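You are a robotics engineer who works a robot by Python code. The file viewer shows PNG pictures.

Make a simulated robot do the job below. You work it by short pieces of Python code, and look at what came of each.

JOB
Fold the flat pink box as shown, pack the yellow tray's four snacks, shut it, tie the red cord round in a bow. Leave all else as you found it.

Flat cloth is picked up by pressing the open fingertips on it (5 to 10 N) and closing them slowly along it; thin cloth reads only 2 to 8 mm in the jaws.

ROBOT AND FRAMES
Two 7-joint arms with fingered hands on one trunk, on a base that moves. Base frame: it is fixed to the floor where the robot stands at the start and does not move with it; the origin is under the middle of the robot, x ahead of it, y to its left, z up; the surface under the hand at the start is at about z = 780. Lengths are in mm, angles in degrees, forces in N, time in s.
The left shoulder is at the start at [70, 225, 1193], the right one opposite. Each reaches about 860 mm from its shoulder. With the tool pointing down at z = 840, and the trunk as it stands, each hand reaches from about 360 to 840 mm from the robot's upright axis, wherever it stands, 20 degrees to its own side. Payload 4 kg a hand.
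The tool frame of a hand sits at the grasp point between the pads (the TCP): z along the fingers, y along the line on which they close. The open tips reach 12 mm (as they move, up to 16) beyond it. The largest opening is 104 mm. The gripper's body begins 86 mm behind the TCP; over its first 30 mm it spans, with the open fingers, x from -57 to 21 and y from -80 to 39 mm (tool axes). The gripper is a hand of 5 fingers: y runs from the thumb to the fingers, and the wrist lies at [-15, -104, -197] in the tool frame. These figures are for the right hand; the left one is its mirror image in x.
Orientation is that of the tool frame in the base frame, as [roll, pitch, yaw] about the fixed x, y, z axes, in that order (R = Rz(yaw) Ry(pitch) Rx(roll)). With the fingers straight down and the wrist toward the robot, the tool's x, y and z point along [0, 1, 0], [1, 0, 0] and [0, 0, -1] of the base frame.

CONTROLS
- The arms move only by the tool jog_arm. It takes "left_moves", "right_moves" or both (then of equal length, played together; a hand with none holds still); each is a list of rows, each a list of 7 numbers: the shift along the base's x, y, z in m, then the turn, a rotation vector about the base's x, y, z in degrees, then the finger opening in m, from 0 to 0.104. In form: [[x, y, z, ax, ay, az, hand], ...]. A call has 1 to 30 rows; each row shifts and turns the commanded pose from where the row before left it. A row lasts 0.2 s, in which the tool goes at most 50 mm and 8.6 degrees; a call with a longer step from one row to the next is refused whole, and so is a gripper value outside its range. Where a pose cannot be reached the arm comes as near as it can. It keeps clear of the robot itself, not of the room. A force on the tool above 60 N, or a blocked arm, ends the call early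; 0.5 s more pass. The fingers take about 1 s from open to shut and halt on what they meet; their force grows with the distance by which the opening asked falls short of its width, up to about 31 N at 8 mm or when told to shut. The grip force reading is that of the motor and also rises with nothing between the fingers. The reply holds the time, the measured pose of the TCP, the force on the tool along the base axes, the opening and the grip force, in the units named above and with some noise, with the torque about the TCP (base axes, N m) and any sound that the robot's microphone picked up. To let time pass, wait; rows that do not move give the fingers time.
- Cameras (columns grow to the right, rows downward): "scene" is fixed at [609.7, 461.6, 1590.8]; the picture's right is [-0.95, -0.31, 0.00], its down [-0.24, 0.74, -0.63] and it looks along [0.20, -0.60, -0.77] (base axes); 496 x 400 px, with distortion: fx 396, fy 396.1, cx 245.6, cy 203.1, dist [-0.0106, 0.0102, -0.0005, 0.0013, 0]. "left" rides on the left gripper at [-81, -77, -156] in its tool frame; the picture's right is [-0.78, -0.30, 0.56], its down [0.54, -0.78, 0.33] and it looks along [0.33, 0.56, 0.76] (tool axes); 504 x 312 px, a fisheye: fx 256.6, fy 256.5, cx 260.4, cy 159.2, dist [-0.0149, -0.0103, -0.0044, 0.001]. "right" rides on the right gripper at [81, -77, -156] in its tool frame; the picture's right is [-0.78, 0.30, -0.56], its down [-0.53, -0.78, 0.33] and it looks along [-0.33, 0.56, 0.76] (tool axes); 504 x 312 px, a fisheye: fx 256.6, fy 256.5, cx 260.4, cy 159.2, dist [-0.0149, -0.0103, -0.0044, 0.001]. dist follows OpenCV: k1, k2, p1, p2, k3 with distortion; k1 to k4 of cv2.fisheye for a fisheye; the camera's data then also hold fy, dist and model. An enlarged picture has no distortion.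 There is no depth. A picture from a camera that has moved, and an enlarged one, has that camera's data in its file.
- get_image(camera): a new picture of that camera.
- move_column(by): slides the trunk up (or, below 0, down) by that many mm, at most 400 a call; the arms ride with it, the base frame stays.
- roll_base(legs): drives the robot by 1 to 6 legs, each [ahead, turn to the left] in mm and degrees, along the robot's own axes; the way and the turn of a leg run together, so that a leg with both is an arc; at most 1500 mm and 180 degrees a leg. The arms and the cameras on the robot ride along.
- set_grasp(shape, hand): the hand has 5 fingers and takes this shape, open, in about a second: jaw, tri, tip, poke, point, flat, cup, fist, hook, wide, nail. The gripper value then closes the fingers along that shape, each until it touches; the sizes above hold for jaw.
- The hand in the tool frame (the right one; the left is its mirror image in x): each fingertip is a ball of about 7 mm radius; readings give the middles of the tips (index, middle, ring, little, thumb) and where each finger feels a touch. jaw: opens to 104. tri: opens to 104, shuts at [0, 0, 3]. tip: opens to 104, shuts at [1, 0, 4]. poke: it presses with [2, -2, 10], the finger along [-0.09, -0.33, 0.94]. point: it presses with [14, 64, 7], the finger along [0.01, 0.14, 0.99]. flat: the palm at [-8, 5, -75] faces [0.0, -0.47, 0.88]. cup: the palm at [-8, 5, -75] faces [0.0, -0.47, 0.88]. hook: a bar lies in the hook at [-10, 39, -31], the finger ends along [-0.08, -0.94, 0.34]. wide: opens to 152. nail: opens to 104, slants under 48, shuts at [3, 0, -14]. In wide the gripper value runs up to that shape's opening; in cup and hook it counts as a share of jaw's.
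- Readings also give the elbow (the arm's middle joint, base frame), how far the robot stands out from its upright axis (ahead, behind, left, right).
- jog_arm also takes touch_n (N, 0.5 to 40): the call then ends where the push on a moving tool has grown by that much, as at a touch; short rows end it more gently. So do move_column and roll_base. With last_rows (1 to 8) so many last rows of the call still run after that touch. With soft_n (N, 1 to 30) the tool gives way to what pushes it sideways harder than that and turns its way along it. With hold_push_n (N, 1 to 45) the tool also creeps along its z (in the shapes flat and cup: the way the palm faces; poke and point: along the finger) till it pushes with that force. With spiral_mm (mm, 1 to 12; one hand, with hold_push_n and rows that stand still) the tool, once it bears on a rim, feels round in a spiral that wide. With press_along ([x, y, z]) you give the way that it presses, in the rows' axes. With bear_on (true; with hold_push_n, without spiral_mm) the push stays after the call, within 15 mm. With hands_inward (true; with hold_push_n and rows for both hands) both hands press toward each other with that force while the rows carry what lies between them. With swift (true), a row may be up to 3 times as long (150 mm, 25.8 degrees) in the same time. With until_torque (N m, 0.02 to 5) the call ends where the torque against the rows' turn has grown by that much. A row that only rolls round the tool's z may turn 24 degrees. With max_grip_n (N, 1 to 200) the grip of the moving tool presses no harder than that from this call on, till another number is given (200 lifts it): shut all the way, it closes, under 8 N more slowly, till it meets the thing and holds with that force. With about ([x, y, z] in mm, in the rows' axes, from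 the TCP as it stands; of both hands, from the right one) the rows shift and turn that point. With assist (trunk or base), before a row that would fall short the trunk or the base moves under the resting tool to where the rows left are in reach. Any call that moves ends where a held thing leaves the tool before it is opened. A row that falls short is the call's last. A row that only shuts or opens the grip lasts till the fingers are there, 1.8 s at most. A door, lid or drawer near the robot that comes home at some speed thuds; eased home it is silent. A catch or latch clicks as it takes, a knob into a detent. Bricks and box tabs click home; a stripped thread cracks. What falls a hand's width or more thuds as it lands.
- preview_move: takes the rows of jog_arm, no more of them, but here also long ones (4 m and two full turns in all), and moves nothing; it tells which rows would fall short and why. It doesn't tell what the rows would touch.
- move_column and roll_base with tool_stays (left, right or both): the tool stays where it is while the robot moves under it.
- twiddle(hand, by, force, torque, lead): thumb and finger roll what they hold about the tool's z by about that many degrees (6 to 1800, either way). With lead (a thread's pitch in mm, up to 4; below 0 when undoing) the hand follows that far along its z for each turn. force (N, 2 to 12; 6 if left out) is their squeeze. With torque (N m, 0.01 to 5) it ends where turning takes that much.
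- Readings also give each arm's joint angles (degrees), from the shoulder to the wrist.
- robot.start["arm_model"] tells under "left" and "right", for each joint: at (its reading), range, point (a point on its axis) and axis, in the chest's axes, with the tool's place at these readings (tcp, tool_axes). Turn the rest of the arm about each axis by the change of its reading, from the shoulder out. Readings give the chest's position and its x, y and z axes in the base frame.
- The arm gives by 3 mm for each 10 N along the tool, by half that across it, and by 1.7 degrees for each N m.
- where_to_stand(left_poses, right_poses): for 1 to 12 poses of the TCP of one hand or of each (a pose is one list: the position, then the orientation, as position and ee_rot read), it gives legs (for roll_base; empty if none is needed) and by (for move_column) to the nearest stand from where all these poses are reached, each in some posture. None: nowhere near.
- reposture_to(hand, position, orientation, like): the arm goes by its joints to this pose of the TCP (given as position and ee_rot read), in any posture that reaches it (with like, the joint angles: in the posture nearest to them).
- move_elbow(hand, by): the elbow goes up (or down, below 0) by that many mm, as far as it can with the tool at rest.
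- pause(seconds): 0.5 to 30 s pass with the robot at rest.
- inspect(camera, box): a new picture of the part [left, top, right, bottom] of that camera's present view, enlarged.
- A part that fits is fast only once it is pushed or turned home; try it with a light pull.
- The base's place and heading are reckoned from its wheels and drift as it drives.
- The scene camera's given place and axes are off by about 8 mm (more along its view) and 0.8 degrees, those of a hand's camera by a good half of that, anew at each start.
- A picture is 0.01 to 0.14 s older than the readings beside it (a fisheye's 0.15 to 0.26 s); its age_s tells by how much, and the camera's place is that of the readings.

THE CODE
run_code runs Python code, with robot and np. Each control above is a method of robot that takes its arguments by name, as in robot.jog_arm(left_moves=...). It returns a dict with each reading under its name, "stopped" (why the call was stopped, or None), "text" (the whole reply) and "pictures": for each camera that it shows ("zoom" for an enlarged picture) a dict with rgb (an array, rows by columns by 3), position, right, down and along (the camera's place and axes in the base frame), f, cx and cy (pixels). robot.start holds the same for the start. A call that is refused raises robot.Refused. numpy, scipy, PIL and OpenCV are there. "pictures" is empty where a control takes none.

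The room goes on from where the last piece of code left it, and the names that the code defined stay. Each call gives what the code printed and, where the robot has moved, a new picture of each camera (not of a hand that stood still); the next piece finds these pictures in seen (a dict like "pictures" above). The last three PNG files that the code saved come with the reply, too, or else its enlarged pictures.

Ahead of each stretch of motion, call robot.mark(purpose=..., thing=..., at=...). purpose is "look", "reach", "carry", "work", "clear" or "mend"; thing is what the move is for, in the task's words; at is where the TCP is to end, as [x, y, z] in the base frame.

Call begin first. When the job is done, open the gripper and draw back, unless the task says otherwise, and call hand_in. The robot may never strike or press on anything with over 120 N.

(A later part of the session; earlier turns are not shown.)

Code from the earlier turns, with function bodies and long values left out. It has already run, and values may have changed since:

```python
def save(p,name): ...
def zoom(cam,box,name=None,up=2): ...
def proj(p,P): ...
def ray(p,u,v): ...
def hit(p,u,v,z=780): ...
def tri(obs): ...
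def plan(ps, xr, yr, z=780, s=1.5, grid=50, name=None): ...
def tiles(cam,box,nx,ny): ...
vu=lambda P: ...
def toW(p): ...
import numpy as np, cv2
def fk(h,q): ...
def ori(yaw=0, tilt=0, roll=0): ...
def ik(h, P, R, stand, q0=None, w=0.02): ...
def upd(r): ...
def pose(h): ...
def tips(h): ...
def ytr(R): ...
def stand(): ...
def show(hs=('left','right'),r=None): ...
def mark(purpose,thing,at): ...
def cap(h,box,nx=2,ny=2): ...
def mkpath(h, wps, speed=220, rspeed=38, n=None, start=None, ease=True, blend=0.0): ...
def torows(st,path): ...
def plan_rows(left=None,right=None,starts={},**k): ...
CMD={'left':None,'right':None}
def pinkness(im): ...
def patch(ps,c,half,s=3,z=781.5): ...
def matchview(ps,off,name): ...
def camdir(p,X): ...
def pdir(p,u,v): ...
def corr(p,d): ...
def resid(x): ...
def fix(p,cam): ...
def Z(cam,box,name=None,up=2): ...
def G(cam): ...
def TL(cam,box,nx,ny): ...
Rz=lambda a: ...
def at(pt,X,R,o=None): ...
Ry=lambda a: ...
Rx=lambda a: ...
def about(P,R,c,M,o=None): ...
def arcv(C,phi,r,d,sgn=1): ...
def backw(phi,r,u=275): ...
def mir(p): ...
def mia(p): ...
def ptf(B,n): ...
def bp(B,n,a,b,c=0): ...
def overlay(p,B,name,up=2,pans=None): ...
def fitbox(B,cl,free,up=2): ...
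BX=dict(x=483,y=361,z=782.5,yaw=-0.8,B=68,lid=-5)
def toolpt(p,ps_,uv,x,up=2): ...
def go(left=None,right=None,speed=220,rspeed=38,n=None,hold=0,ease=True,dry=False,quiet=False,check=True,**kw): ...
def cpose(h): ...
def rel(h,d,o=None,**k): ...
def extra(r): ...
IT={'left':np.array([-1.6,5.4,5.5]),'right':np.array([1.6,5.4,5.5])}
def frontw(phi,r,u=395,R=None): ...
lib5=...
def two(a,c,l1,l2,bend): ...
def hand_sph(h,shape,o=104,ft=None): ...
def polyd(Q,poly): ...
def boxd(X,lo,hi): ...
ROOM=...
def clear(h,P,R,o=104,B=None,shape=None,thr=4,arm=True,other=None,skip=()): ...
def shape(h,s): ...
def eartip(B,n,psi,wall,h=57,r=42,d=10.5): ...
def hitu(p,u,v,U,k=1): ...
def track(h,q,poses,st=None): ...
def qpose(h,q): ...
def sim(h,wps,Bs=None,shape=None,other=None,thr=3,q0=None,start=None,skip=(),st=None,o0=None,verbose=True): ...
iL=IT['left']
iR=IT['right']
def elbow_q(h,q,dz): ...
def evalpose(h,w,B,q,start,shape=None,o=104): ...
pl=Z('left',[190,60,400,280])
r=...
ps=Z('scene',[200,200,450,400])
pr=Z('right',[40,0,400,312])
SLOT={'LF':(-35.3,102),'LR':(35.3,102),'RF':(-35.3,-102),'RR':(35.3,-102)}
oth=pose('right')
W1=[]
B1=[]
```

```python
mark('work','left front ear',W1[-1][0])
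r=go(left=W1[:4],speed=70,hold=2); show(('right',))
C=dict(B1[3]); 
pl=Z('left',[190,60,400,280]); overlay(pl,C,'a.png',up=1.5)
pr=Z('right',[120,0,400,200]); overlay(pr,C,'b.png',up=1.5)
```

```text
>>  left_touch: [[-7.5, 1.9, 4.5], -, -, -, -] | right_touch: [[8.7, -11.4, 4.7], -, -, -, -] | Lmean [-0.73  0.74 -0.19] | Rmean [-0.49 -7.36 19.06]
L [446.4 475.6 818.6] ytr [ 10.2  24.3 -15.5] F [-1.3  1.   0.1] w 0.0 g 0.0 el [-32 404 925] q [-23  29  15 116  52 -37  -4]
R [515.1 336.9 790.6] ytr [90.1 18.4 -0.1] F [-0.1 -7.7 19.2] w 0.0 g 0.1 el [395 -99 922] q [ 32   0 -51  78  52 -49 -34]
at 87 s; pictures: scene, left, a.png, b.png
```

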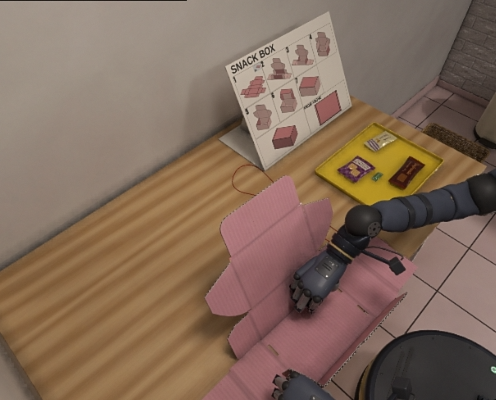

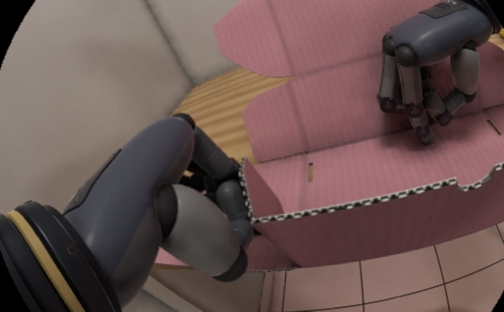

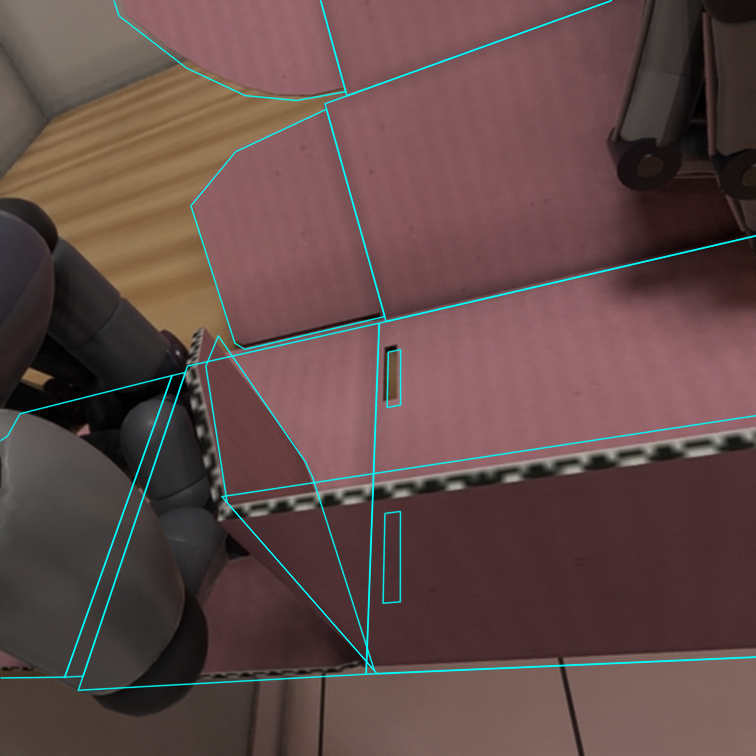

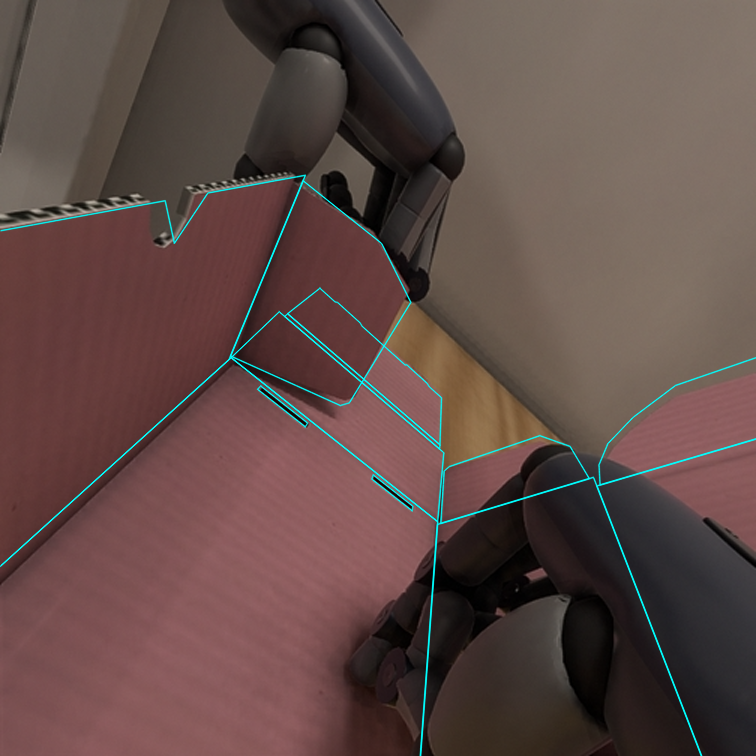

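```python
W=[]
for psi,wall,h,r_,o in[(84,79,42,48,(10,18,-16)),(98,77,53,45,(10,15,-12)),(114,73,56,44,(10,14,-6)),(130,69,57,44,(10,12,0)),(145,66,57,44,(10,12,0))]:
    X,C=eartip(BX,'FL',psi,wall,h=h,r=r_); W.append(at(iL,X,ori(*o),104))
r=go(left=W,speed=70,hold=6); show(('right',))
C=dict(BX,FL=133,F=68)
pl=Z('left',[190,60,400,280]); overlay(pl,C,'a.png',up=1.5)
pr=Z('right',[120,0,400,200]); overlay(pr,C,'b.png',up=1.5)
```

```text
>>  left_touch: [[-4.8, -3.9, 4.0], -, -, -, -] | right_touch: [[8.3, -11.5, 4.4], -, -, -, -] | Lmean [0.2  0.4  0.22] | Rmean [-0.64 -7.95 18.68]
L [412.1 422.6 851.3] ytr [10.4 11.7  0. ] F [1.  0.7 0.3] w 0.0 g 0.1 el [-25 409 921] q [-21  30   8 136  24 -65  12]
R [515.2 337.1 790.1] ytr [90.1 18.4 -0.1] F [-0.3 -8.4 18.5] w 0.0 g 0.0 el [395 -99 922] q [ 32   0 -51  78  52 -49 -34]
at 90 s; pictures: scene, left, a.png, b.png
```

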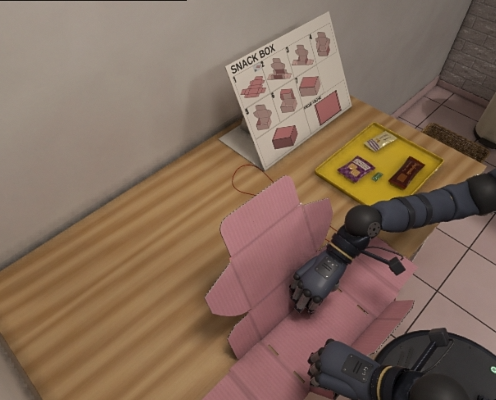

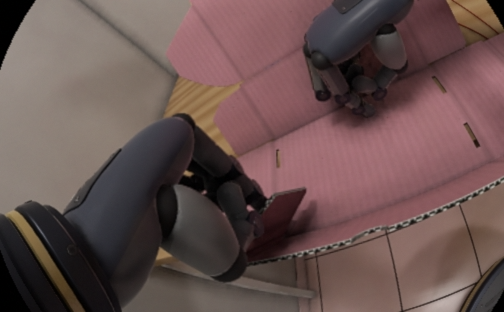

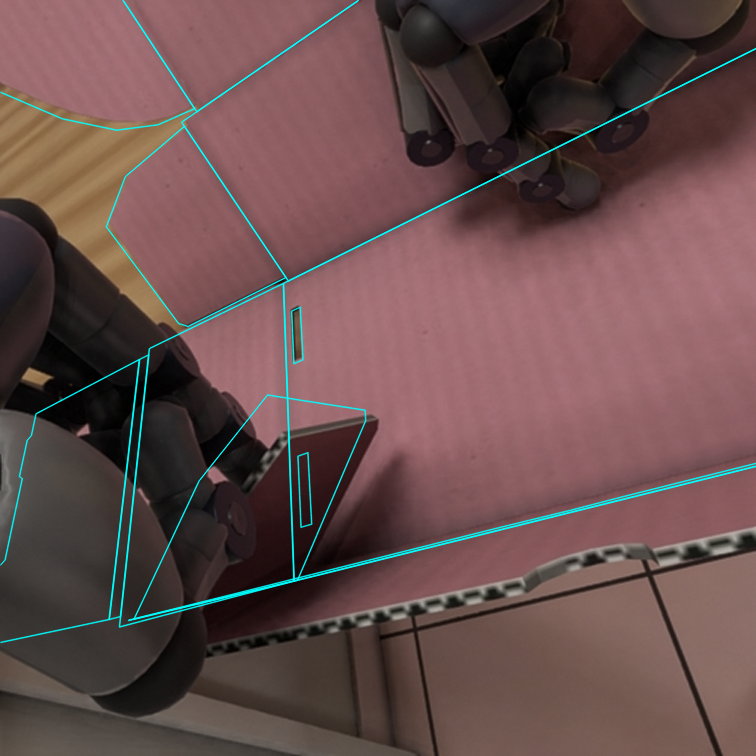

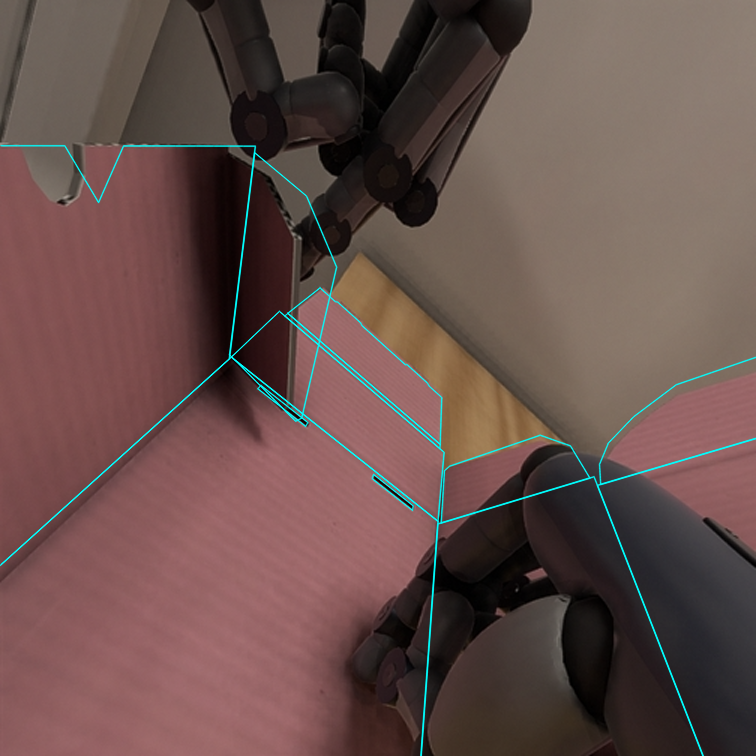

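```python
Cb=dict(BX,FL=72,F=76)
X0,C0=eartip(Cb,'BL',0,65,h=22,r=53,d=14)
X1,_=eartip(Cb,'BL',0,65,h=22,r=80,d=14)
W2=[at(iL,eartip(BX,'FL',115,72,h=57,r=44)[0],ori(10,12,0),104),at(iL,eartip(BX,'FL',80,78,h=57,r=46)[0],ori(10,10,-8),104),at(iL,eartip(BX,'FL',55,78,h=57,r=60)[0],ori(10,6,-14),104),at(iL,X1+[-25,6,18],ori(10,-8,-30),104),at(iL,X1,ori(10,-11,-32),104)]
W3=[at(iL,X0,ori(10,-11,-32),104)];B3=[C0]
for psi,wall,h,r_,o in[(0,68,21,53,(10,-11,-32)),(25,76,20,53,(10,-8,-30)),(50,76,20,52,(10,-2,-27)),(72,72,26,50,(10,4,-22)),(86,67,42,48,(10,10,-18)),(100,63,53,45,(10,14,-12)),(116,59,56,44,(10,18,-6)),(132,55,57,44,(10,20,0)),(146,52,57,44,(10,22,0))]:
    X,C=eartip(Cb,'BL',psi,wall,h=h,r=r_); W3.append(at(iL,X,ori(*o),104)); B3.append(C)
q,c=sim('left',W2,[Cb]*len(W2),other=pose('right')); q,c=sim('left',W3,B3,other=pose('right'),q0=q,start=c)
```

```text
0 [430 442 855] q [-16  32   9 132  27 -65  11] el [ -6 424 921]  
  1 [437 470 852] q [-14  36  13 124  43 -62   8] el [  1 446 933]  index-FL -8
  2 [438 495 852] q [-11  40  15 116  55 -65   5] el [ 12 469 946]  
  3 [541 537 820] q [ 26  38  -3  71  70 -76  -9] el [171 498 967]  
  4 [567 531 802] q [ 33  34  -7  58  69 -77 -14] el [211 490 975]  
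  0 [566 504 802] q [ 30  34  -7  65  68 -76  -9] el [200 484 964]  thumb-BL 1
  1 [561 504 803] q [ 29  34  -7  67  69 -76  -8] el [195 485 963]  index-BL 0, thumb-BL 2
  2 [536 504 810] q [ 21  37  -3  77  69 -74  -5] el [155 489 953]  index-BL 0, thumb-BL 1
  3 [515 493 815] q [ 11  38   1  90  66 -68   0] el [110 482 942]  index-BL 0
  4 [508 477 826] q [  4  37   3 102  57 -63   6] el [ 80 472 934]  thumb-FL 2, index-BL 0
  5 [514 464 844] q [  1  36   3 109  49 -60  10] el [ 71 461 926]  index-BL 0
  6 [523 452 855] q [  1  33   1 114  38 -59  13] el [ 74 450 918]  index-BL 0
  7 [531 439 857] q [  0  30  -2 117  27 -57  14] el [ 75 433 908]  index-BL 0
  8 [540 427 856] q [  1  27  -6 118  17 -58  14] el [ 82 418 899]  index-BL 0
  9 [548 417 852] q [  0  25  -7 117  14 -55  14] el [ 84 407 894]  index-BL 0
at 90 s; pictures: none, as the robot has not moved
```

```python
W2[2]=at(iL,eartip(BX,'FL',60,78,h=57,r=66,d=14)[0],ori(10,6,-14),104); W2[1]=at(iL,eartip(BX,'FL',75,78,h=57,r=48,d=13)[0],ori(10,10,-8),104)
mark('reach','left back ear',W3[0][0])
r=go(left=W2+W3[:1],speed=130); show(('right',))
pr=Z('right',[120,0,400,200]); overlay(pr,Cb,'a.png',up=1.5)
mark('work','left back ear',W3[-1][0])
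r=go(left=W3[1:5],speed=70,hold=2)
pl=Z('left',[190,20,420,280]); overlay(pl,B3[4],'b.png',up=1.5)
```

```text
>>  right_touch: [[7.9, -12.3, 5.2], -, -, -, -]
L [564.5 503.5 802.6] ytr [  9.8 -10.4 -32.1] F [0.1 0.3 0.2] w 0.0 g 0.1 el [196 486 963] q [ 29  34  -8  66  69 -75  -8]
R [517.8 337.6 791. ] ytr [90.1 18.5 -0.1] F [ 0.  -4.4 17.7] w 0.0 g 0.0 el [395 -99 922] q [ 32   0 -51  78  52 -49 -34]
  >>  left_touch: [[-7.8, -3.2, 3.8], -, -, -, -] | right_touch: [[7.2, -10.2, 4.9], -, -, -, -] | Lmean [ 0.11  0.7  -0.08] | Rmean [-0.13 -5.53 18.1 ]
L [509.5 478.  824.4] ytr [  9.8   3.7 -22.2] F [ 0.5  1.  -0.2] w 0.0 g 0.0 el [ 80 480 936] q [  4  38   2 101  58 -62   5]
at 95 s; pictures: scene, left, a.png, b.png
```

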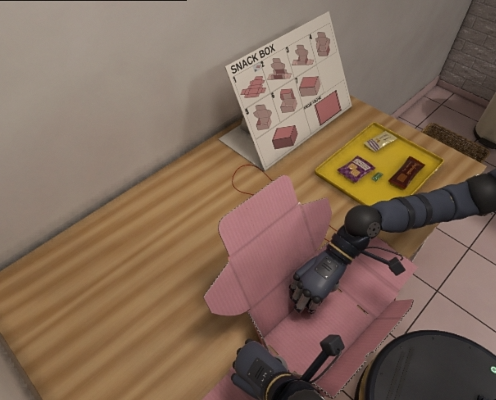

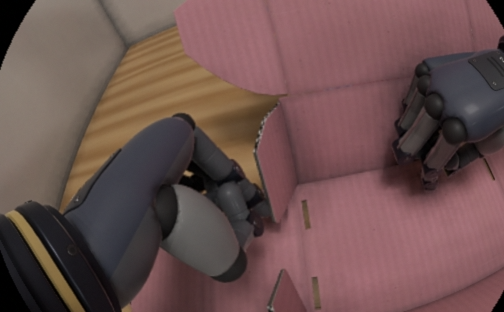

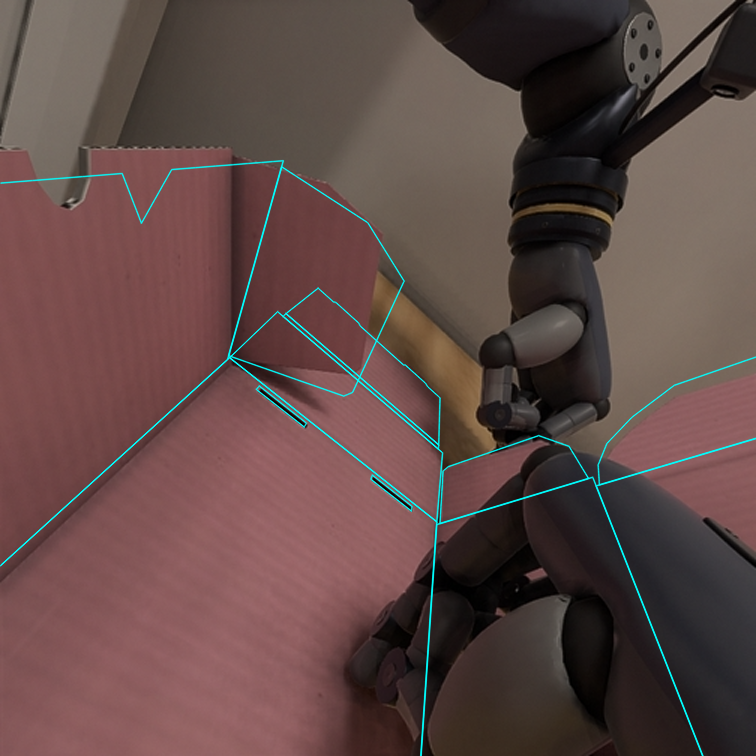

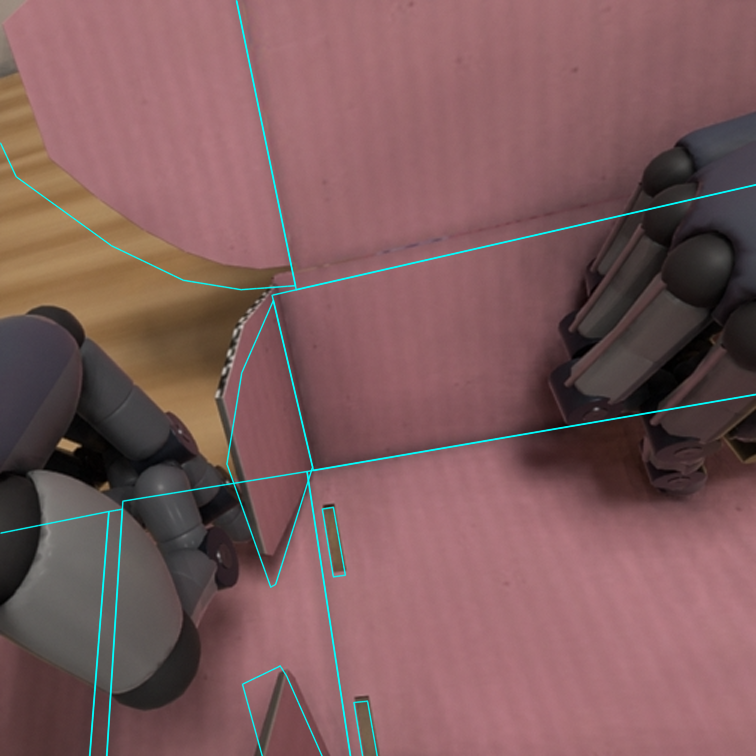

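```python
BX.update(F=60,FL=80,B=65)
W=[];Bs=[]
for psi,wall,h,r_,o in[(90,65,24,50,(6,14,-18)),(106,64,22,50,(0,22,-12)),(122,63,21,50,(-5,30,-6)),(138,62,21,50,(-8,34,0))]:
    X,C=eartip(BX,'BL',psi,wall,h=h,r=r_); W.append(at(iL,X,ori(*o),104)); Bs.append(C)
q,c=sim('left',W,Bs,other=pose('right'))
```

```text
0 [506 461 829] q [ -4  35   4 108  53 -53   3] el [ 50 455 925]  index-BL 0
  1 [504 447 828] q [ -8  34   4 111  53 -43  -6] el [ 29 444 922]  index-BL 0
  2 [506 434 825] q [-12  34   2 111  57 -32 -18] el [ 13 439 924]  index-BL 0
  3 [513 421 822] q [-13  35  -2 111  57 -25 -25] el [ 10 440 925]  cuff-FL -4, index-BL 0
at 95 s; pictures: none, as the robot has not moved
```

```python
W=[];Bs=[]
for psi,wall,h,r_,o in[(90,65,24,50,(6,12,-18)),(106,64,22,50,(0,18,-12)),(122,63,21,50,(-5,23,-6)),(139,62,21,50,(-8,26,0))]:
    X,C=eartip(BX,'BL',psi,wall,h=h,r=r_); W.append(at(iL,X,ori(*o),104)); Bs.append(C)
q,c=sim('left',W,Bs,other=pose('right'))
r=go(left=W,speed=70,hold=6)
pl=Z('left',[190,20,420,280]); overlay(pl,Bs[-1],'a.png',up=1.5)
X,_=eartip(BX,'BL',68,64,h=26,r=50,d=13)
mark('clear','left back ear',[490,485,890])
r=go(left=[W[2],W[1],W[0],at(iL,X,ori(8,8,-20),104),at(iL,X+[-12,8,75],ori(10,14,-8),104)],speed=130)
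BX.update(BL=80,B=63)
ps=Z('scene',[190,190,440,400]); overlay(ps,BX,'b.png')
```

```text
0 [506 461 829] q [ -2  36   4 108  54 -55   3] el [ 56 460 928]  index-BL 0
  1 [504 447 828] q [ -6  36   3 111  52 -48  -4] el [ 40 453 926]  index-BL 0
  2 [507 434 826] q [ -8  35   1 112  51 -42 -11] el [ 30 448 925]  index-BL 0
  3 [513 420 823] q [ -9  34  -2 113  48 -37 -15] el [ 29 442 921]  index-BL 0
  >>  left_touch: [[-5.3, 3.8, 11.0], -, -, -, -] | right_touch: [[7.9, -10.9, 5.0], -, -, -, -] | Lmean [-0.18  0.51  0.24] | Rmean [ 0.26 -4.95 18.25]
L [511.9 419.9 824.6] ytr [-7.9 26.1 -0.1] F [-1.7  0.6 -0.2] w 0.0 g 0.2 el [ 32 444 918] q [ -9  34  -1 114  47 -38 -15]
  >>  right_touch: [[6.2, -7.8, 5.9], -, -, -, -]
L [503.1 487.5 906.5] ytr [10.1 14.1 -8.1] F [ 0.4 -0.4  0.2] w 0.0 g 0.2 el [ 66 487 946] q [  1  41   6 119  43 -64  14]
at 101 s; pictures: scene, left, a.png, b.png
```

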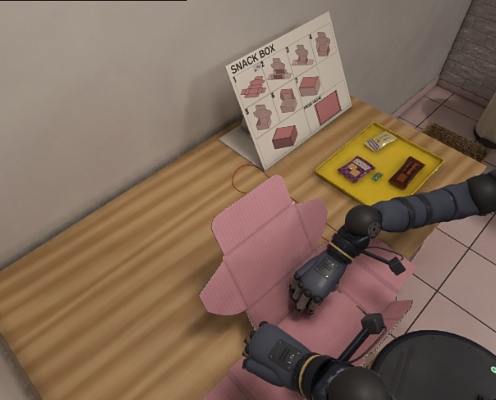

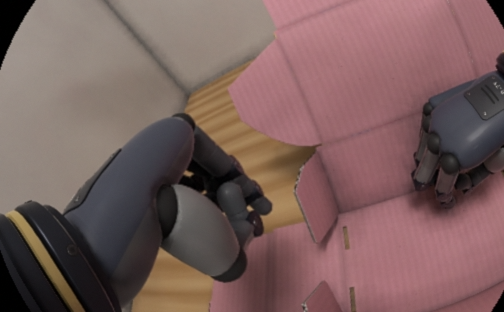

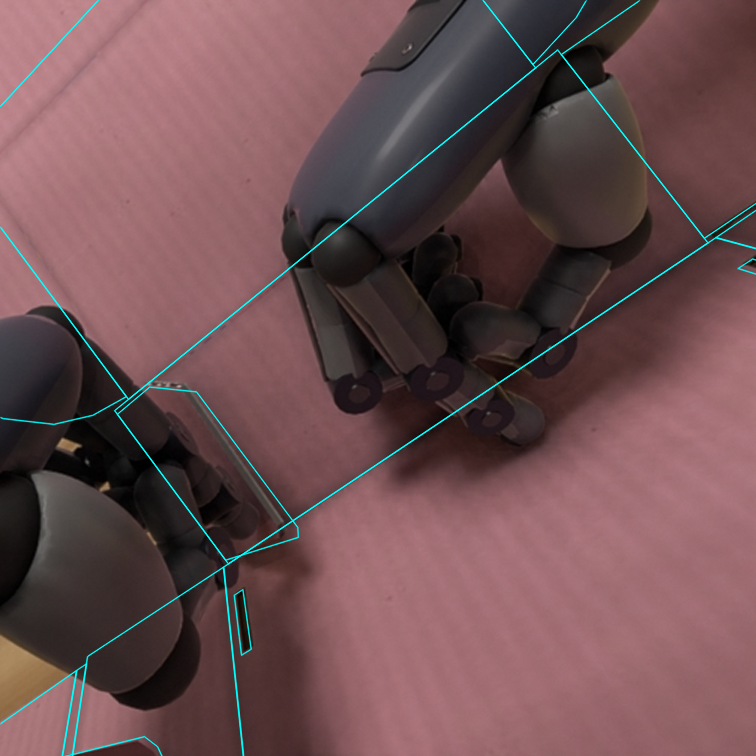

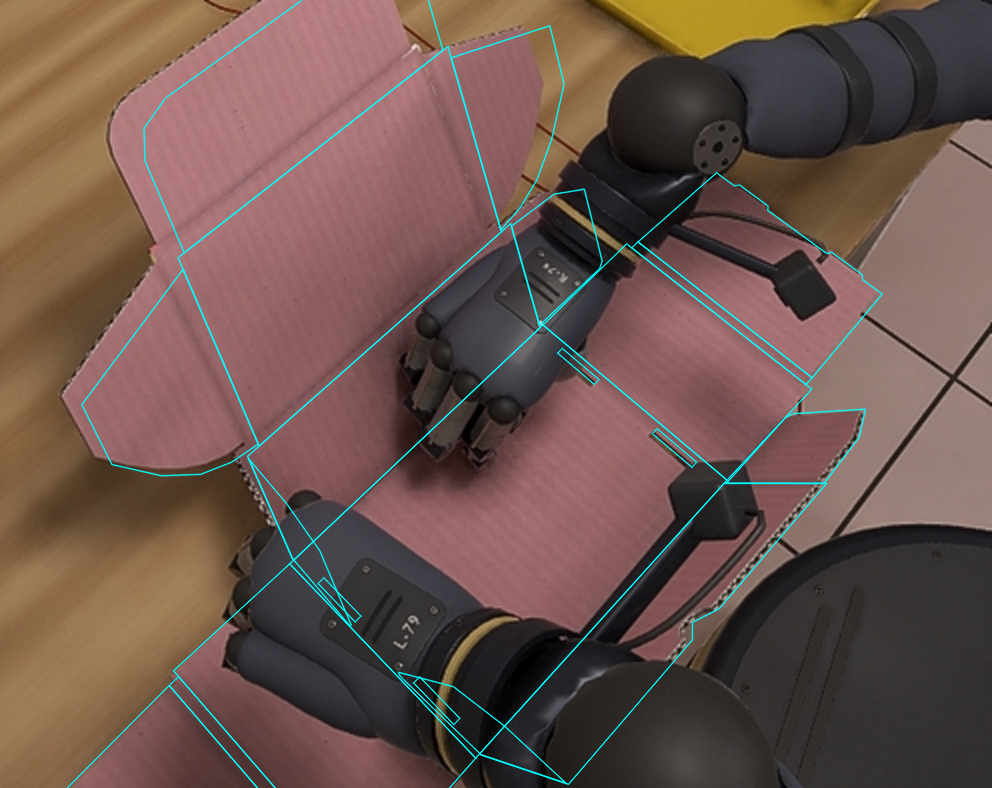

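```python
BX.update(B=57,BL=79,FL=80,F=60)
Rl=ori(0,-3)
WL=[([470,450,915],ori(5,6),104),([412,392,895],Rl,104),([412,390,835],Rl,104),([423,390,803],Rl,104)]
q,c=sim('left',WL,BX,shape='jaw',other=pose('right'))
print(clear('left',np.array([423,390,794.]),Rl,B=dict(BX,F=86),shape='jaw',arm=False))
mark('reach','base of the box',[423,390,794])
shape('left','jaw')
go(left=WL,dry=True);
```

```text
0 [470 450 915] q [  4  45   0 127  41 -77  17] el [ 71 503 962]  
  1 [412 392 895] q [  0  46  -4 136  41 -86  20] el [ 54 501 963]  
  2 [412 390 835] q [ -7  43  -7 131  34 -76  17] el [ 30 481 950]  thumb-F -0
  3 [423 390 803] q [ -7  41 -10 126  31 -72  15] el [ 32 471 941]  thumb-F -9
 | middle-table -0, index-table 1, ring-table 4, middle-base -3, index-base -2, ring-base 1, thumb-F -2
  >>  right_touch: [[6.8, -8.5, 5.7], -, -, -, -]
left jaw 97.1 [[-4.1, 56.1, 3.5], [10.2, 56.5, 4.2], [27.2, 51.4, 1.9], [42.9, 46.9, -14.0], [0.0, -57.2, 2.3]]
7 rows: every row is in reach
at 102 s; pictures: scene, left
```

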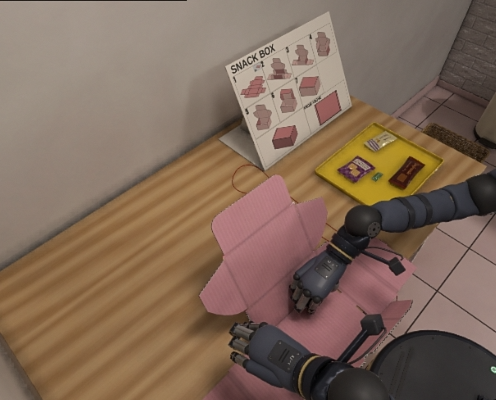

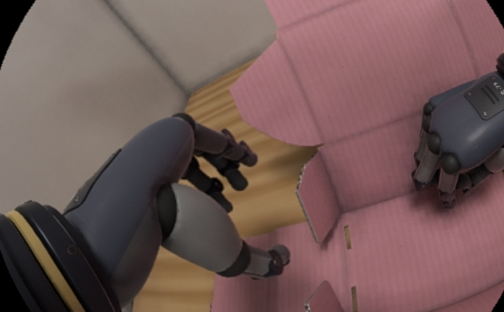

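```python
CMD['left']=None
r=go(left=WL,speed=170)
r=go(left=[([423,390,780],Rl,104)],speed=25,ease=False,touch_n=5,quiet=True)
r=rel('left',[0,0,-4],hold=3); show(('right',))
BX.update(F=85)
pr=Z('right',[40,0,400,312]); overlay(pr,BX,'a.png',up=1.5)
```

```text
>>  left_touch: [-, -, -, -, [-7.4, -29.3, -60.2]] | right_touch: [[6.7, -8.7, 6.0], -, -, -, -]
L [421.8 387.3 801.9] ytr [ 0.3 -3.2  0.2] F [-2.3 -0.6  3.5] w 103.3 g 0.1 el [ 31 471 938] q [ -7  40 -10 126  30 -72  16]
  >> stopped in row 3 (left hand): the force on the tool changed by as much as was asked; the commanded pose now li right_touch: [[5.5, 1.1, 11.2], -, -, -, -]
  >>  left_touch: [-, [8.6, 63.1, 11.5], -, -, [-10.5, -25.9, -64.7]] | right_touch: [[6.5, -4.1, 9.4], -, -, -, -] | Lmean [-1.16  0.02  3.76] | Rmean [0.2  0.83 3.64]
L [424.4 389.6 797.4] ytr [ 0.3 -2.7  0.3] F [-1.3  0.   4. ] w 95.8 g 0.0 el [ 31 471 938] q [ -7  40 -11 126  29 -71  16]
R [516.9 341.1 791.5] ytr [90.1 19.  -0.3] F [-0.6  0.9  3.4] w 0.0 g 0.1 el [394 -97 920] q [ 32   0 -51  78  52 -48 -34]
at 106 s; pictures: scene, left, a.png
```

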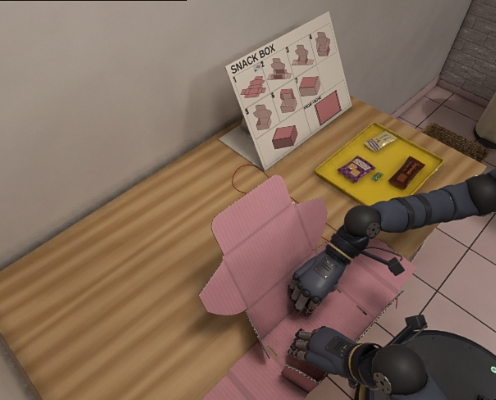

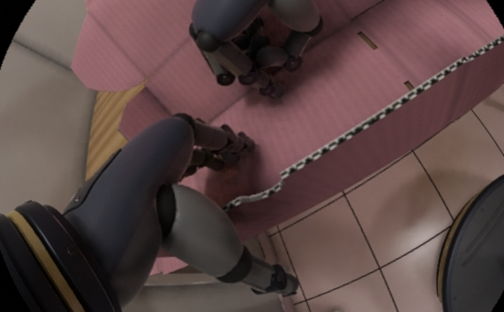

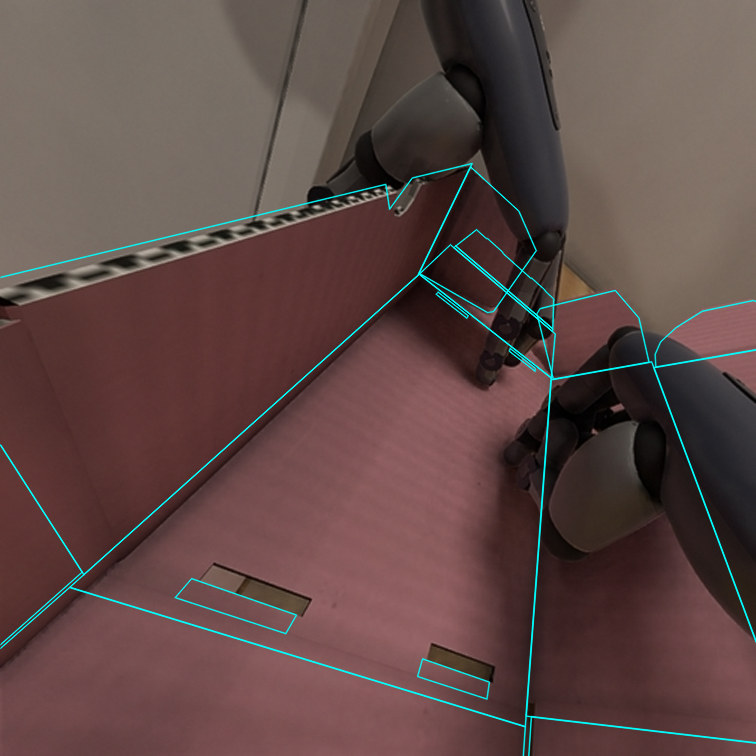

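```python
r=rel('left',[0,0,-5],hold=3)
CMD['right']=None
pr=Z('right',[40,0,400,312]); pl=Z('left',[190,0,504,312]); ps=Z('scene',[190,190,440,400])
fitbox(BX,[(pr,(257,591),'base',SLOT['RF']),(pr,(463,665),'base',SLOT['RR'])],['x','y'],up=1.5)
BX.update(F=89)
overlay(ps,BX,'a.png'); overlay(pl,BX,'b.png',up=1.5)
```

```text
>>  left_touch: [-, [8.6, 62.0, 11.4], -, -, [-10.5, -23.9, -66.5]] | right_touch: [[6.6, -5.3, 8.2], -, -, -, -] | Lmean [-2.96  1.21  9.33] | Rmean [ 0.46 -1.33  3.46]
L [424.5 389.2 796.1] ytr [ 0.3 -2.   0.3] F [-2.4  1.4  9.5] w 93.9 g 0.0 el [ 29 471 940] q [ -8  40 -11 126  29 -70  16]
{'x': 477.3, 'y': 347.5} res [0.1 0.2]
at 109 s; pictures: scene, a.png, b.png
```

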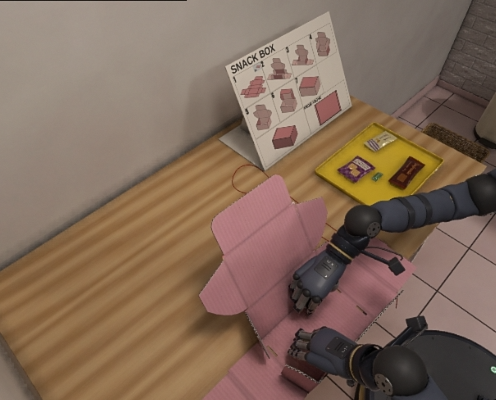

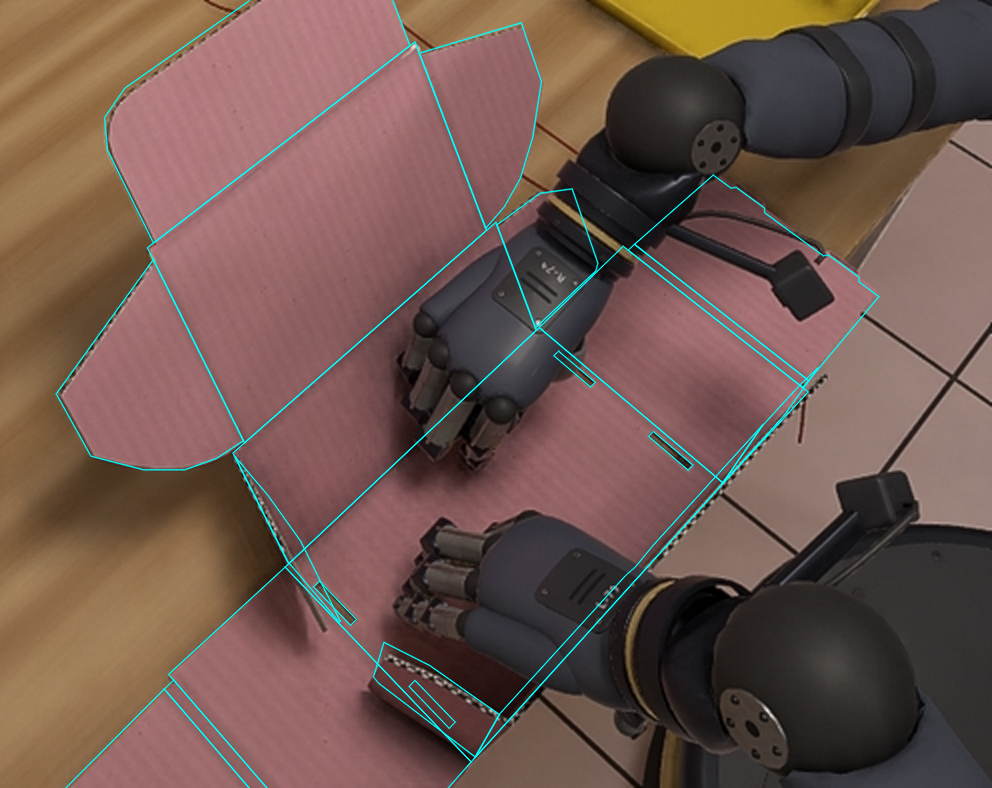

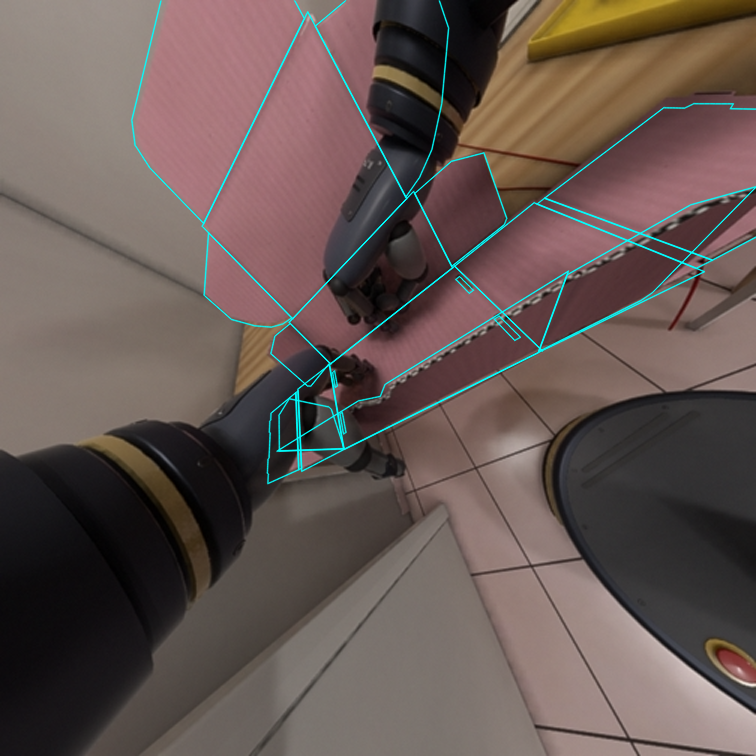

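```python
BX.update(FL=75,BL=73,B=57,F=89)
oL=pose('left')+(95,'jaw')
X0,C0=eartip(BX,'BR',0,57,h=22,r=53,d=15); X1,_=eartip(BX,'BR',0,57,h=22,r=84,d=15)
Ro=ori(92,42)
WA=[at(iR,[510,320,815],ori(90,20),104),at(iR,[510,175,815],ori(91,32),104),at(iR,X1+[-18,-6,6],Ro,104),at(iR,X1,Ro,104),at(iR,X0,Ro,104)]
q,c=sim('right',WA,BX,other=oL)
WB=[];BB=[]
for psi,wall,h,r_,o in[(0,60,21,53,(92,42,0)),(25,66,20,53,(90,40,0)),(50,67,20,52,(86,36,0)),(72,65,21,51,(80,32,0)),(90,63,22,50,(74,28,0)),(106,62,22,50,(68,26,0)),(122,61,21,50,(62,24,0)),(139,60,21,50,(58,22,0))]:
    X,C=eartip(BX,'BR',psi,wall,h=h,r=r_); WB.append(at(iR,X,ori(*o),104)); BB.append(C)
q,c=sim('right',WB,BB,other=oL,q0=q,start=c)
```

```text
0 [512 313 818] q [ 30   5 -49  87  52 -52 -30] el [ 394 -128  915]  
  1 [512 168 817] q [ 15  28 -39 103  82 -44 -55] el [ 348 -276  911]  
  2 [548 142 800] q [ 12  25 -30  90 105 -50 -83] el [ 335 -269  903]  
  3 [566 148 794] q [ 15  23 -30  85 106 -52 -85] el [ 347 -255  903]  
  4 [567 179 794] q [ 18  20 -32  82 103 -50 -84] el [ 356 -233  900]  index-BR -8, middle-BR -7
  0 [562 179 796] q [ 17  20 -33  84 103 -49 -83] el [ 353 -236  900]  index-BR -8, middle-BR -9
  1 [538 180 807] q [ 15  23 -35  93  96 -43 -73] el [ 343 -254  901]  index-BR -5, middle-BR -2
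  2 [519 192 816] q [ 14  25 -41 101  81 -36 -55] el [ 342 -264  904]  index-BR -2, middle-BR 1
  3 [509 208 823] q [ 13  22 -41 107  57 -37 -33] el [ 331 -249  895]  index-BR 0, middle-BR 1
  4 [506 223 828] q [ 10  15 -39 109  38 -44 -20] el [ 310 -215  880]  index-BR 0, middle-BR 2
  5 [506 238 829] q [  8   9 -38 110  25 -48 -14] el [ 288 -183  871]  index-BR 0
  6 [509 252 827] q [  6   2 -37 109  14 -52  -9] el [ 267 -150  867]  index-BR 0
  7 [516 265 825] q [  6  -3 -37 106   7 -54  -6] el [ 261 -123  869]  index-BR 0
at 109 s; pictures: none, as the robot has not moved
```

```python
def trial(o,X,B,h='right',pt=None):
    w=at(pt if pt is not None else IT[h],X,ori(*o),104); return clear(h,w[0],w[1],B=B,arm=False,other=oL)
for o in[(90,55,10),(90,55,20),(100,50,15),(110,45,10),(60,20,30),(30,0,35),(45,15,40)]: print(o,trial(o,X0,C0))
```

```text
(90, 55, 10)  | wrist-table -15, thumb-table -6, cuff-table -4, wrist-tray -32, cuff-tray -19, index-BR -3, middle-BR 4
(90, 55, 20)  | wrist-table -19, cuff-table -8, thumb-table -4, wrist-tray -36, cuff-tray -22, index-BR -1
(100, 50, 15)  | thumb-table 1, wrist-table 2, wrist-tray -15, cuff-tray -3, index-BR -2
(110, 45, 10)  | index-BR -5, middle-BR 1
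(60, 20, 30)  | index-BR -6
(30, 0, 35)  | index-BR 1, thumb-BR 2
(45, 15, 40)  | index-BR 1
at 109 s; pictures: none, as the robot has not moved
```

```python
Ro=ori(42,12,40)
WA=[at(iR,[510,320,815],ori(88,20),104),at(iR,[505,175,815],ori(60,18,22),104),at(iR,X1+[-18,-6,6],Ro,104),at(iR,X1,Ro,104),at(iR,X0,Ro,104)]
q,c=sim('right',WA,BX,other=oL)
WB=[];BB=[]
for psi,wall,h,r_,o in[(0,60,21,53,(42,12,40)),(25,66,20,53,(44,14,34)),(50,67,20,52,(46,17,25)),(72,65,21,51,(50,20,15)),(90,63,22,50,(54,22,6)),(106,62,22,50,(56,22,0)),(122,61,21,50,(56,22,0)),(139,60,21,50,(56,22,0))]:
    X,C=eartip(BX,'BR',psi,wall,h=h,r=r_); WB.append(at(iR,X,ori(*o),104)); BB.append(C)
q,c=sim('right',WB,BB,other=oL,q0=q,start=c)
Cf=dict(BX,BR=74)
X2,C2=eartip(Cf,'FR',0,89,h=45,r=50,d=16); X3,_=eartip(Cf,'FR',0,89,h=45,r=84,d=16)
Rg=ori(62,34,-10)
WC=[WB[-2],WB[-3],WB[-4],at(iR,eartip(BX,'BR',60,60,h=24,r=52,d=13)[0],ori(58,24,4),104),at(iR,[450,150,828],ori(62,30,-4),104),at(iR,X3,Rg,104),at(iR,X2,Rg,104)]
q,c=sim('right',WC,[BB[-2],BB[-3],BB[-4],Cf,Cf,Cf,Cf],other=oL,q0=q,start=c)
WD=[];BD=[]
for psi,wall,h,r_,o in[(0,90,45,50,(62,34,-10)),(25,91,45,50,(64,32,-8)),(50,91,45,49,(68,28,-4)),(72,90,47,48,(74,24,0)),(90,89,50,47,(80,20,0)),(106,88,53,45,(84,18,0)),(122,88,55,44,(88,16,0)),(139,87,56,44,(90,14,0))]:
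    X,C=eartip(Cf,'FR',psi,wall,h=h,r=r_); WD.append(at(iR,X,ori(*o),104)); BD.append(C)
q,c=sim('right',WD,BD,other=oL,q0=q,start=c)
```

```text
0 [511 313 818] q [ 29   5 -49  88  49 -51 -28] el [ 389 -129  912]  
  1 [504 168 818] q [  7  19 -31 112  44 -53   0] el [ 298 -244  883]  
  2 [544 142 802] q [  4  18 -22 105  52 -51   9] el [ 284 -242  879]  
  3 [562 148 796] q [  7  17 -23 101  54 -50   7] el [ 298 -233  880]  
  4 [563 179 796] q [  9  13 -25  98  49 -50   9] el [ 304 -208  877]  index-BR 1
  0 [558 180 798] q [  8  13 -25 100  49 -50  10] el [ 301 -209  877]  index-BR -1
  1 [534 181 809] q [  5  13 -27 107  39 -52  13] el [ 284 -212  873]  index-BR 0
  2 [515 193 817] q [  3  10 -30 112  25 -53  14] el [ 266 -201  869]  index-BR 0
  3 [506 209 824] q [  3   8 -35 114  15 -54  11] el [ 264 -189  867]  index-BR -1
  4 [504 224 828] q [  5   7 -39 114   9 -54   8] el [ 271 -179  868]  index-BR 0
  5 [505 238 829] q [  7   5 -42 112   4 -55   6] el [ 277 -166  868]  index-BR 0
  6 [508 252 828] q [  8   3 -43 110   3 -54   6] el [ 280 -153  869]  index-BR 0
  7 [515 265 825] q [ 10   2 -43 106   3 -53   6] el [ 286 -141  871]  index-BR 0
  0 [508 252 828] q [  8   3 -43 110   3 -54   6] el [ 280 -153  869]  index-BR -7, middle-BR -2
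  1 [505 238 829] q [  7   5 -42 112   4 -55   6] el [ 277 -166  868]  index-BR 0
  2 [504 224 828] q [  5   7 -39 114   9 -54   8] el [ 271 -179  868]  index-BR 0
  3 [517 197 826] q [  6  15 -38 115  17 -49   4] el [ 288 -219  875]  
  4 [448 143 830] q [ -9  25 -39 128   9 -37   0] el [ 222 -297  892]  
  5 [385 153 830] q [-23  20 -43 131  -7 -29  -5] el [ 143 -290  899]  
  6 [386 187 830] q [-20  14 -45 127  -9 -32  -6] el [ 144 -254  886]  
  0 [393 187 830] q [-19  14 -45 127  -8 -32  -6] el [ 151 -254  884]  index-FR 0
  1 [416 187 830] q [-12  17 -44 126   0 -36  -5] el [ 193 -258  879]  index-FR 0
  2 [436 196 830] q [ -2  19 -45 124  12 -43  -4] el [ 249 -251  877]  index-FR 0
  3 [448 211 833] q [  9  19 -47 119  26 -49  -5] el [ 305 -240  884]  index-FR 0
  4 [453 225 837] q [ 17  18 -50 116  33 -54  -8] el [ 344 -221  893]  index-FR -1
  5 [452 238 841] q [ 21  16 -51 113  38 -57 -10] el [ 364 -205  899]  index-FR -1
  6 [450 251 843] q [ 25  14 -53 110  41 -60 -13] el [ 380 -188  905]  index-FR -2
  7 [443 263 845] q [ 27  12 -54 108  41 -62 -12] el [ 387 -171  909]  index-FR -2
at 109 s; pictures: none, as the robot has not moved
```

```python
mark('reach','right back ear',WA[-1][0])
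r=go(right=WA,speed=170)
mark('work','right back ear',WB[-1][0])
r=go(right=WB,speed=80,hold=4); show(('left',))
pl=Z('left',[260,0,480,170]); overlay(pl,BB[-1],'a.png',up=1.5)
```

```text
>>  left_touch: [-, [8.4, 63.2, 11.8], -, -, [-10.0, -23.4, -66.4]]
R [563.5 178.3 794.2] ytr [42.1 12.2 40.2] F [-0.3  0.2 -0.3] w 0.0 g 0.1 el [ 317 -225  884] q [ 10  16 -28  98  51 -46  12]
  >>  left_touch: [-, [7.5, 63.5, 11.2], -, -, [-10.6, -19.1, -68.2]] | right_touch: [-, [-11.6, 37.6, -24.0], -, -, -] | Lmean [-2.45  0.54  9.33] | Rmean [ 0.22 -0.39  0.04]
R [516.4 266.3 823.4] ytr [55.7 21.5 -0.1] F [-0.9 -0.3  0.1] w 0.0 g 0.1 el [ 325 -161  878] q [ 16   7 -50 106   3 -53  16]
L [425.1 389.9 796.6] ytr [ 0.4 -1.7  0.4] F [-2.5  0.6  9.3] w 100.3 g 0.0 el [ 30 471 936] q [ -8  40 -10 126  28 -70  16]
at 116 s; pictures: scene, right, left, a.png
```

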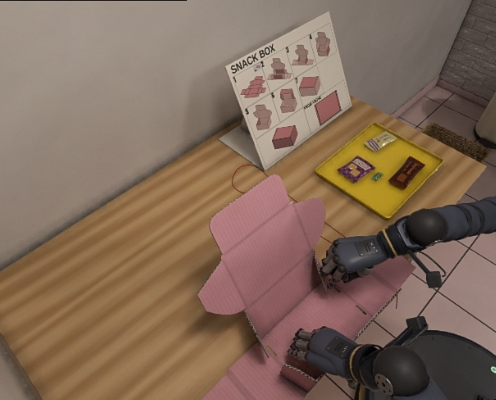

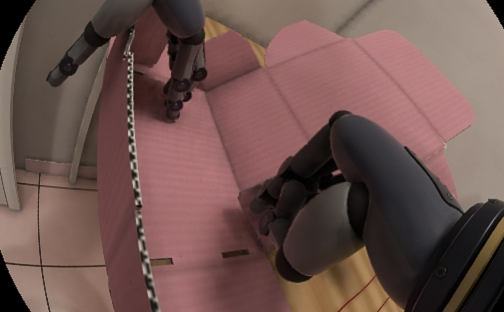

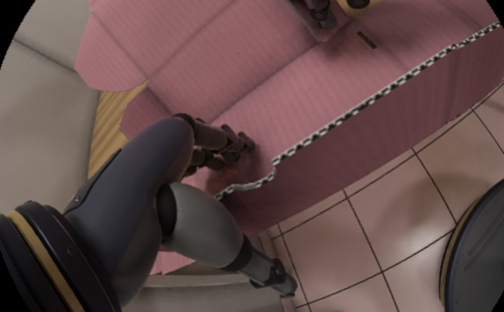

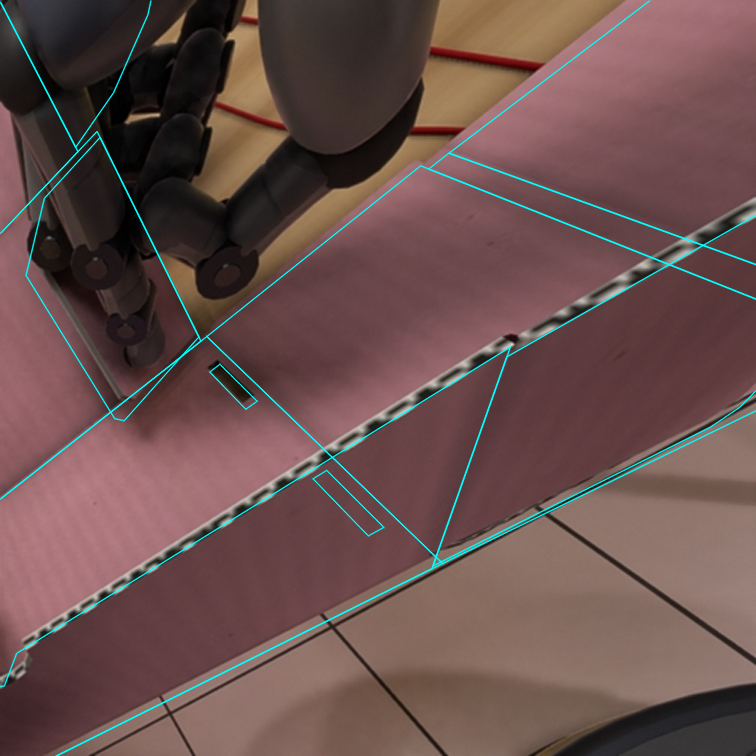

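```python
exec(lib5.replace("(-10,22,-28),(-27,20,-33)","(-10,29,-29),(-27,24,-33)").replace("SHAPE={'left':'poke','right':'poke'}","").split("_shape0=shape")[0])
ROOM['handle']=([-15,595,1003],[135,660,1052]); ROOM['door']=([-650,648,0],[228,700,2000])
mark('reach','right front ear',WC[-1][0])
r=go(right=WC,speed=160)
mark('work','right front ear',WD[-1][0])
r=go(right=WD,speed=80,hold=4); show(('left',))
pl=Z('left',[260,0,504,220]); overlay(pl,BD[-1],'a.png',up=1.5)
```

```text
>>  left_touch: [-, [8.3, 61.5, 11.3], -, -, [-10.4, -23.9, -66.6]]
R [385.7 189.1 830.1] ytr [62.1 34.1 -9.8] F [ 0.9  0.1 -0.1] w 0.0 g 0.0 el [ 181 -269  882] q [-15  19 -51 127 -17 -34   8]
  >>  left_touch: [-, [8.8, 61.9, 10.9], -, -, [-9.7, -23.4, -67.4]] | right_touch: [[7.6, 13.6, -14.8], -, -, -, -] | Lmean [0.69 0.47 9.11] | Rmean [ 0.61 -0.71  0.12]
R [441.5 261.5 845.2] ytr [89.9 14.1 -0.1] F [0.8 0.3 0.8] w 0.0 g 0.0 el [ 423 -188  936] q [ 35  17 -64 109  43 -56  -4]
L [425.2 390.1 796.3] ytr [ 0.3 -1.6  0.4] F [0.2 1.  9.3] w 93.2 g 0.0 el [ 27 469 938] q [ -8  40 -10 126  29 -70  16]
at 122 s; pictures: scene, right, left, a.png
```

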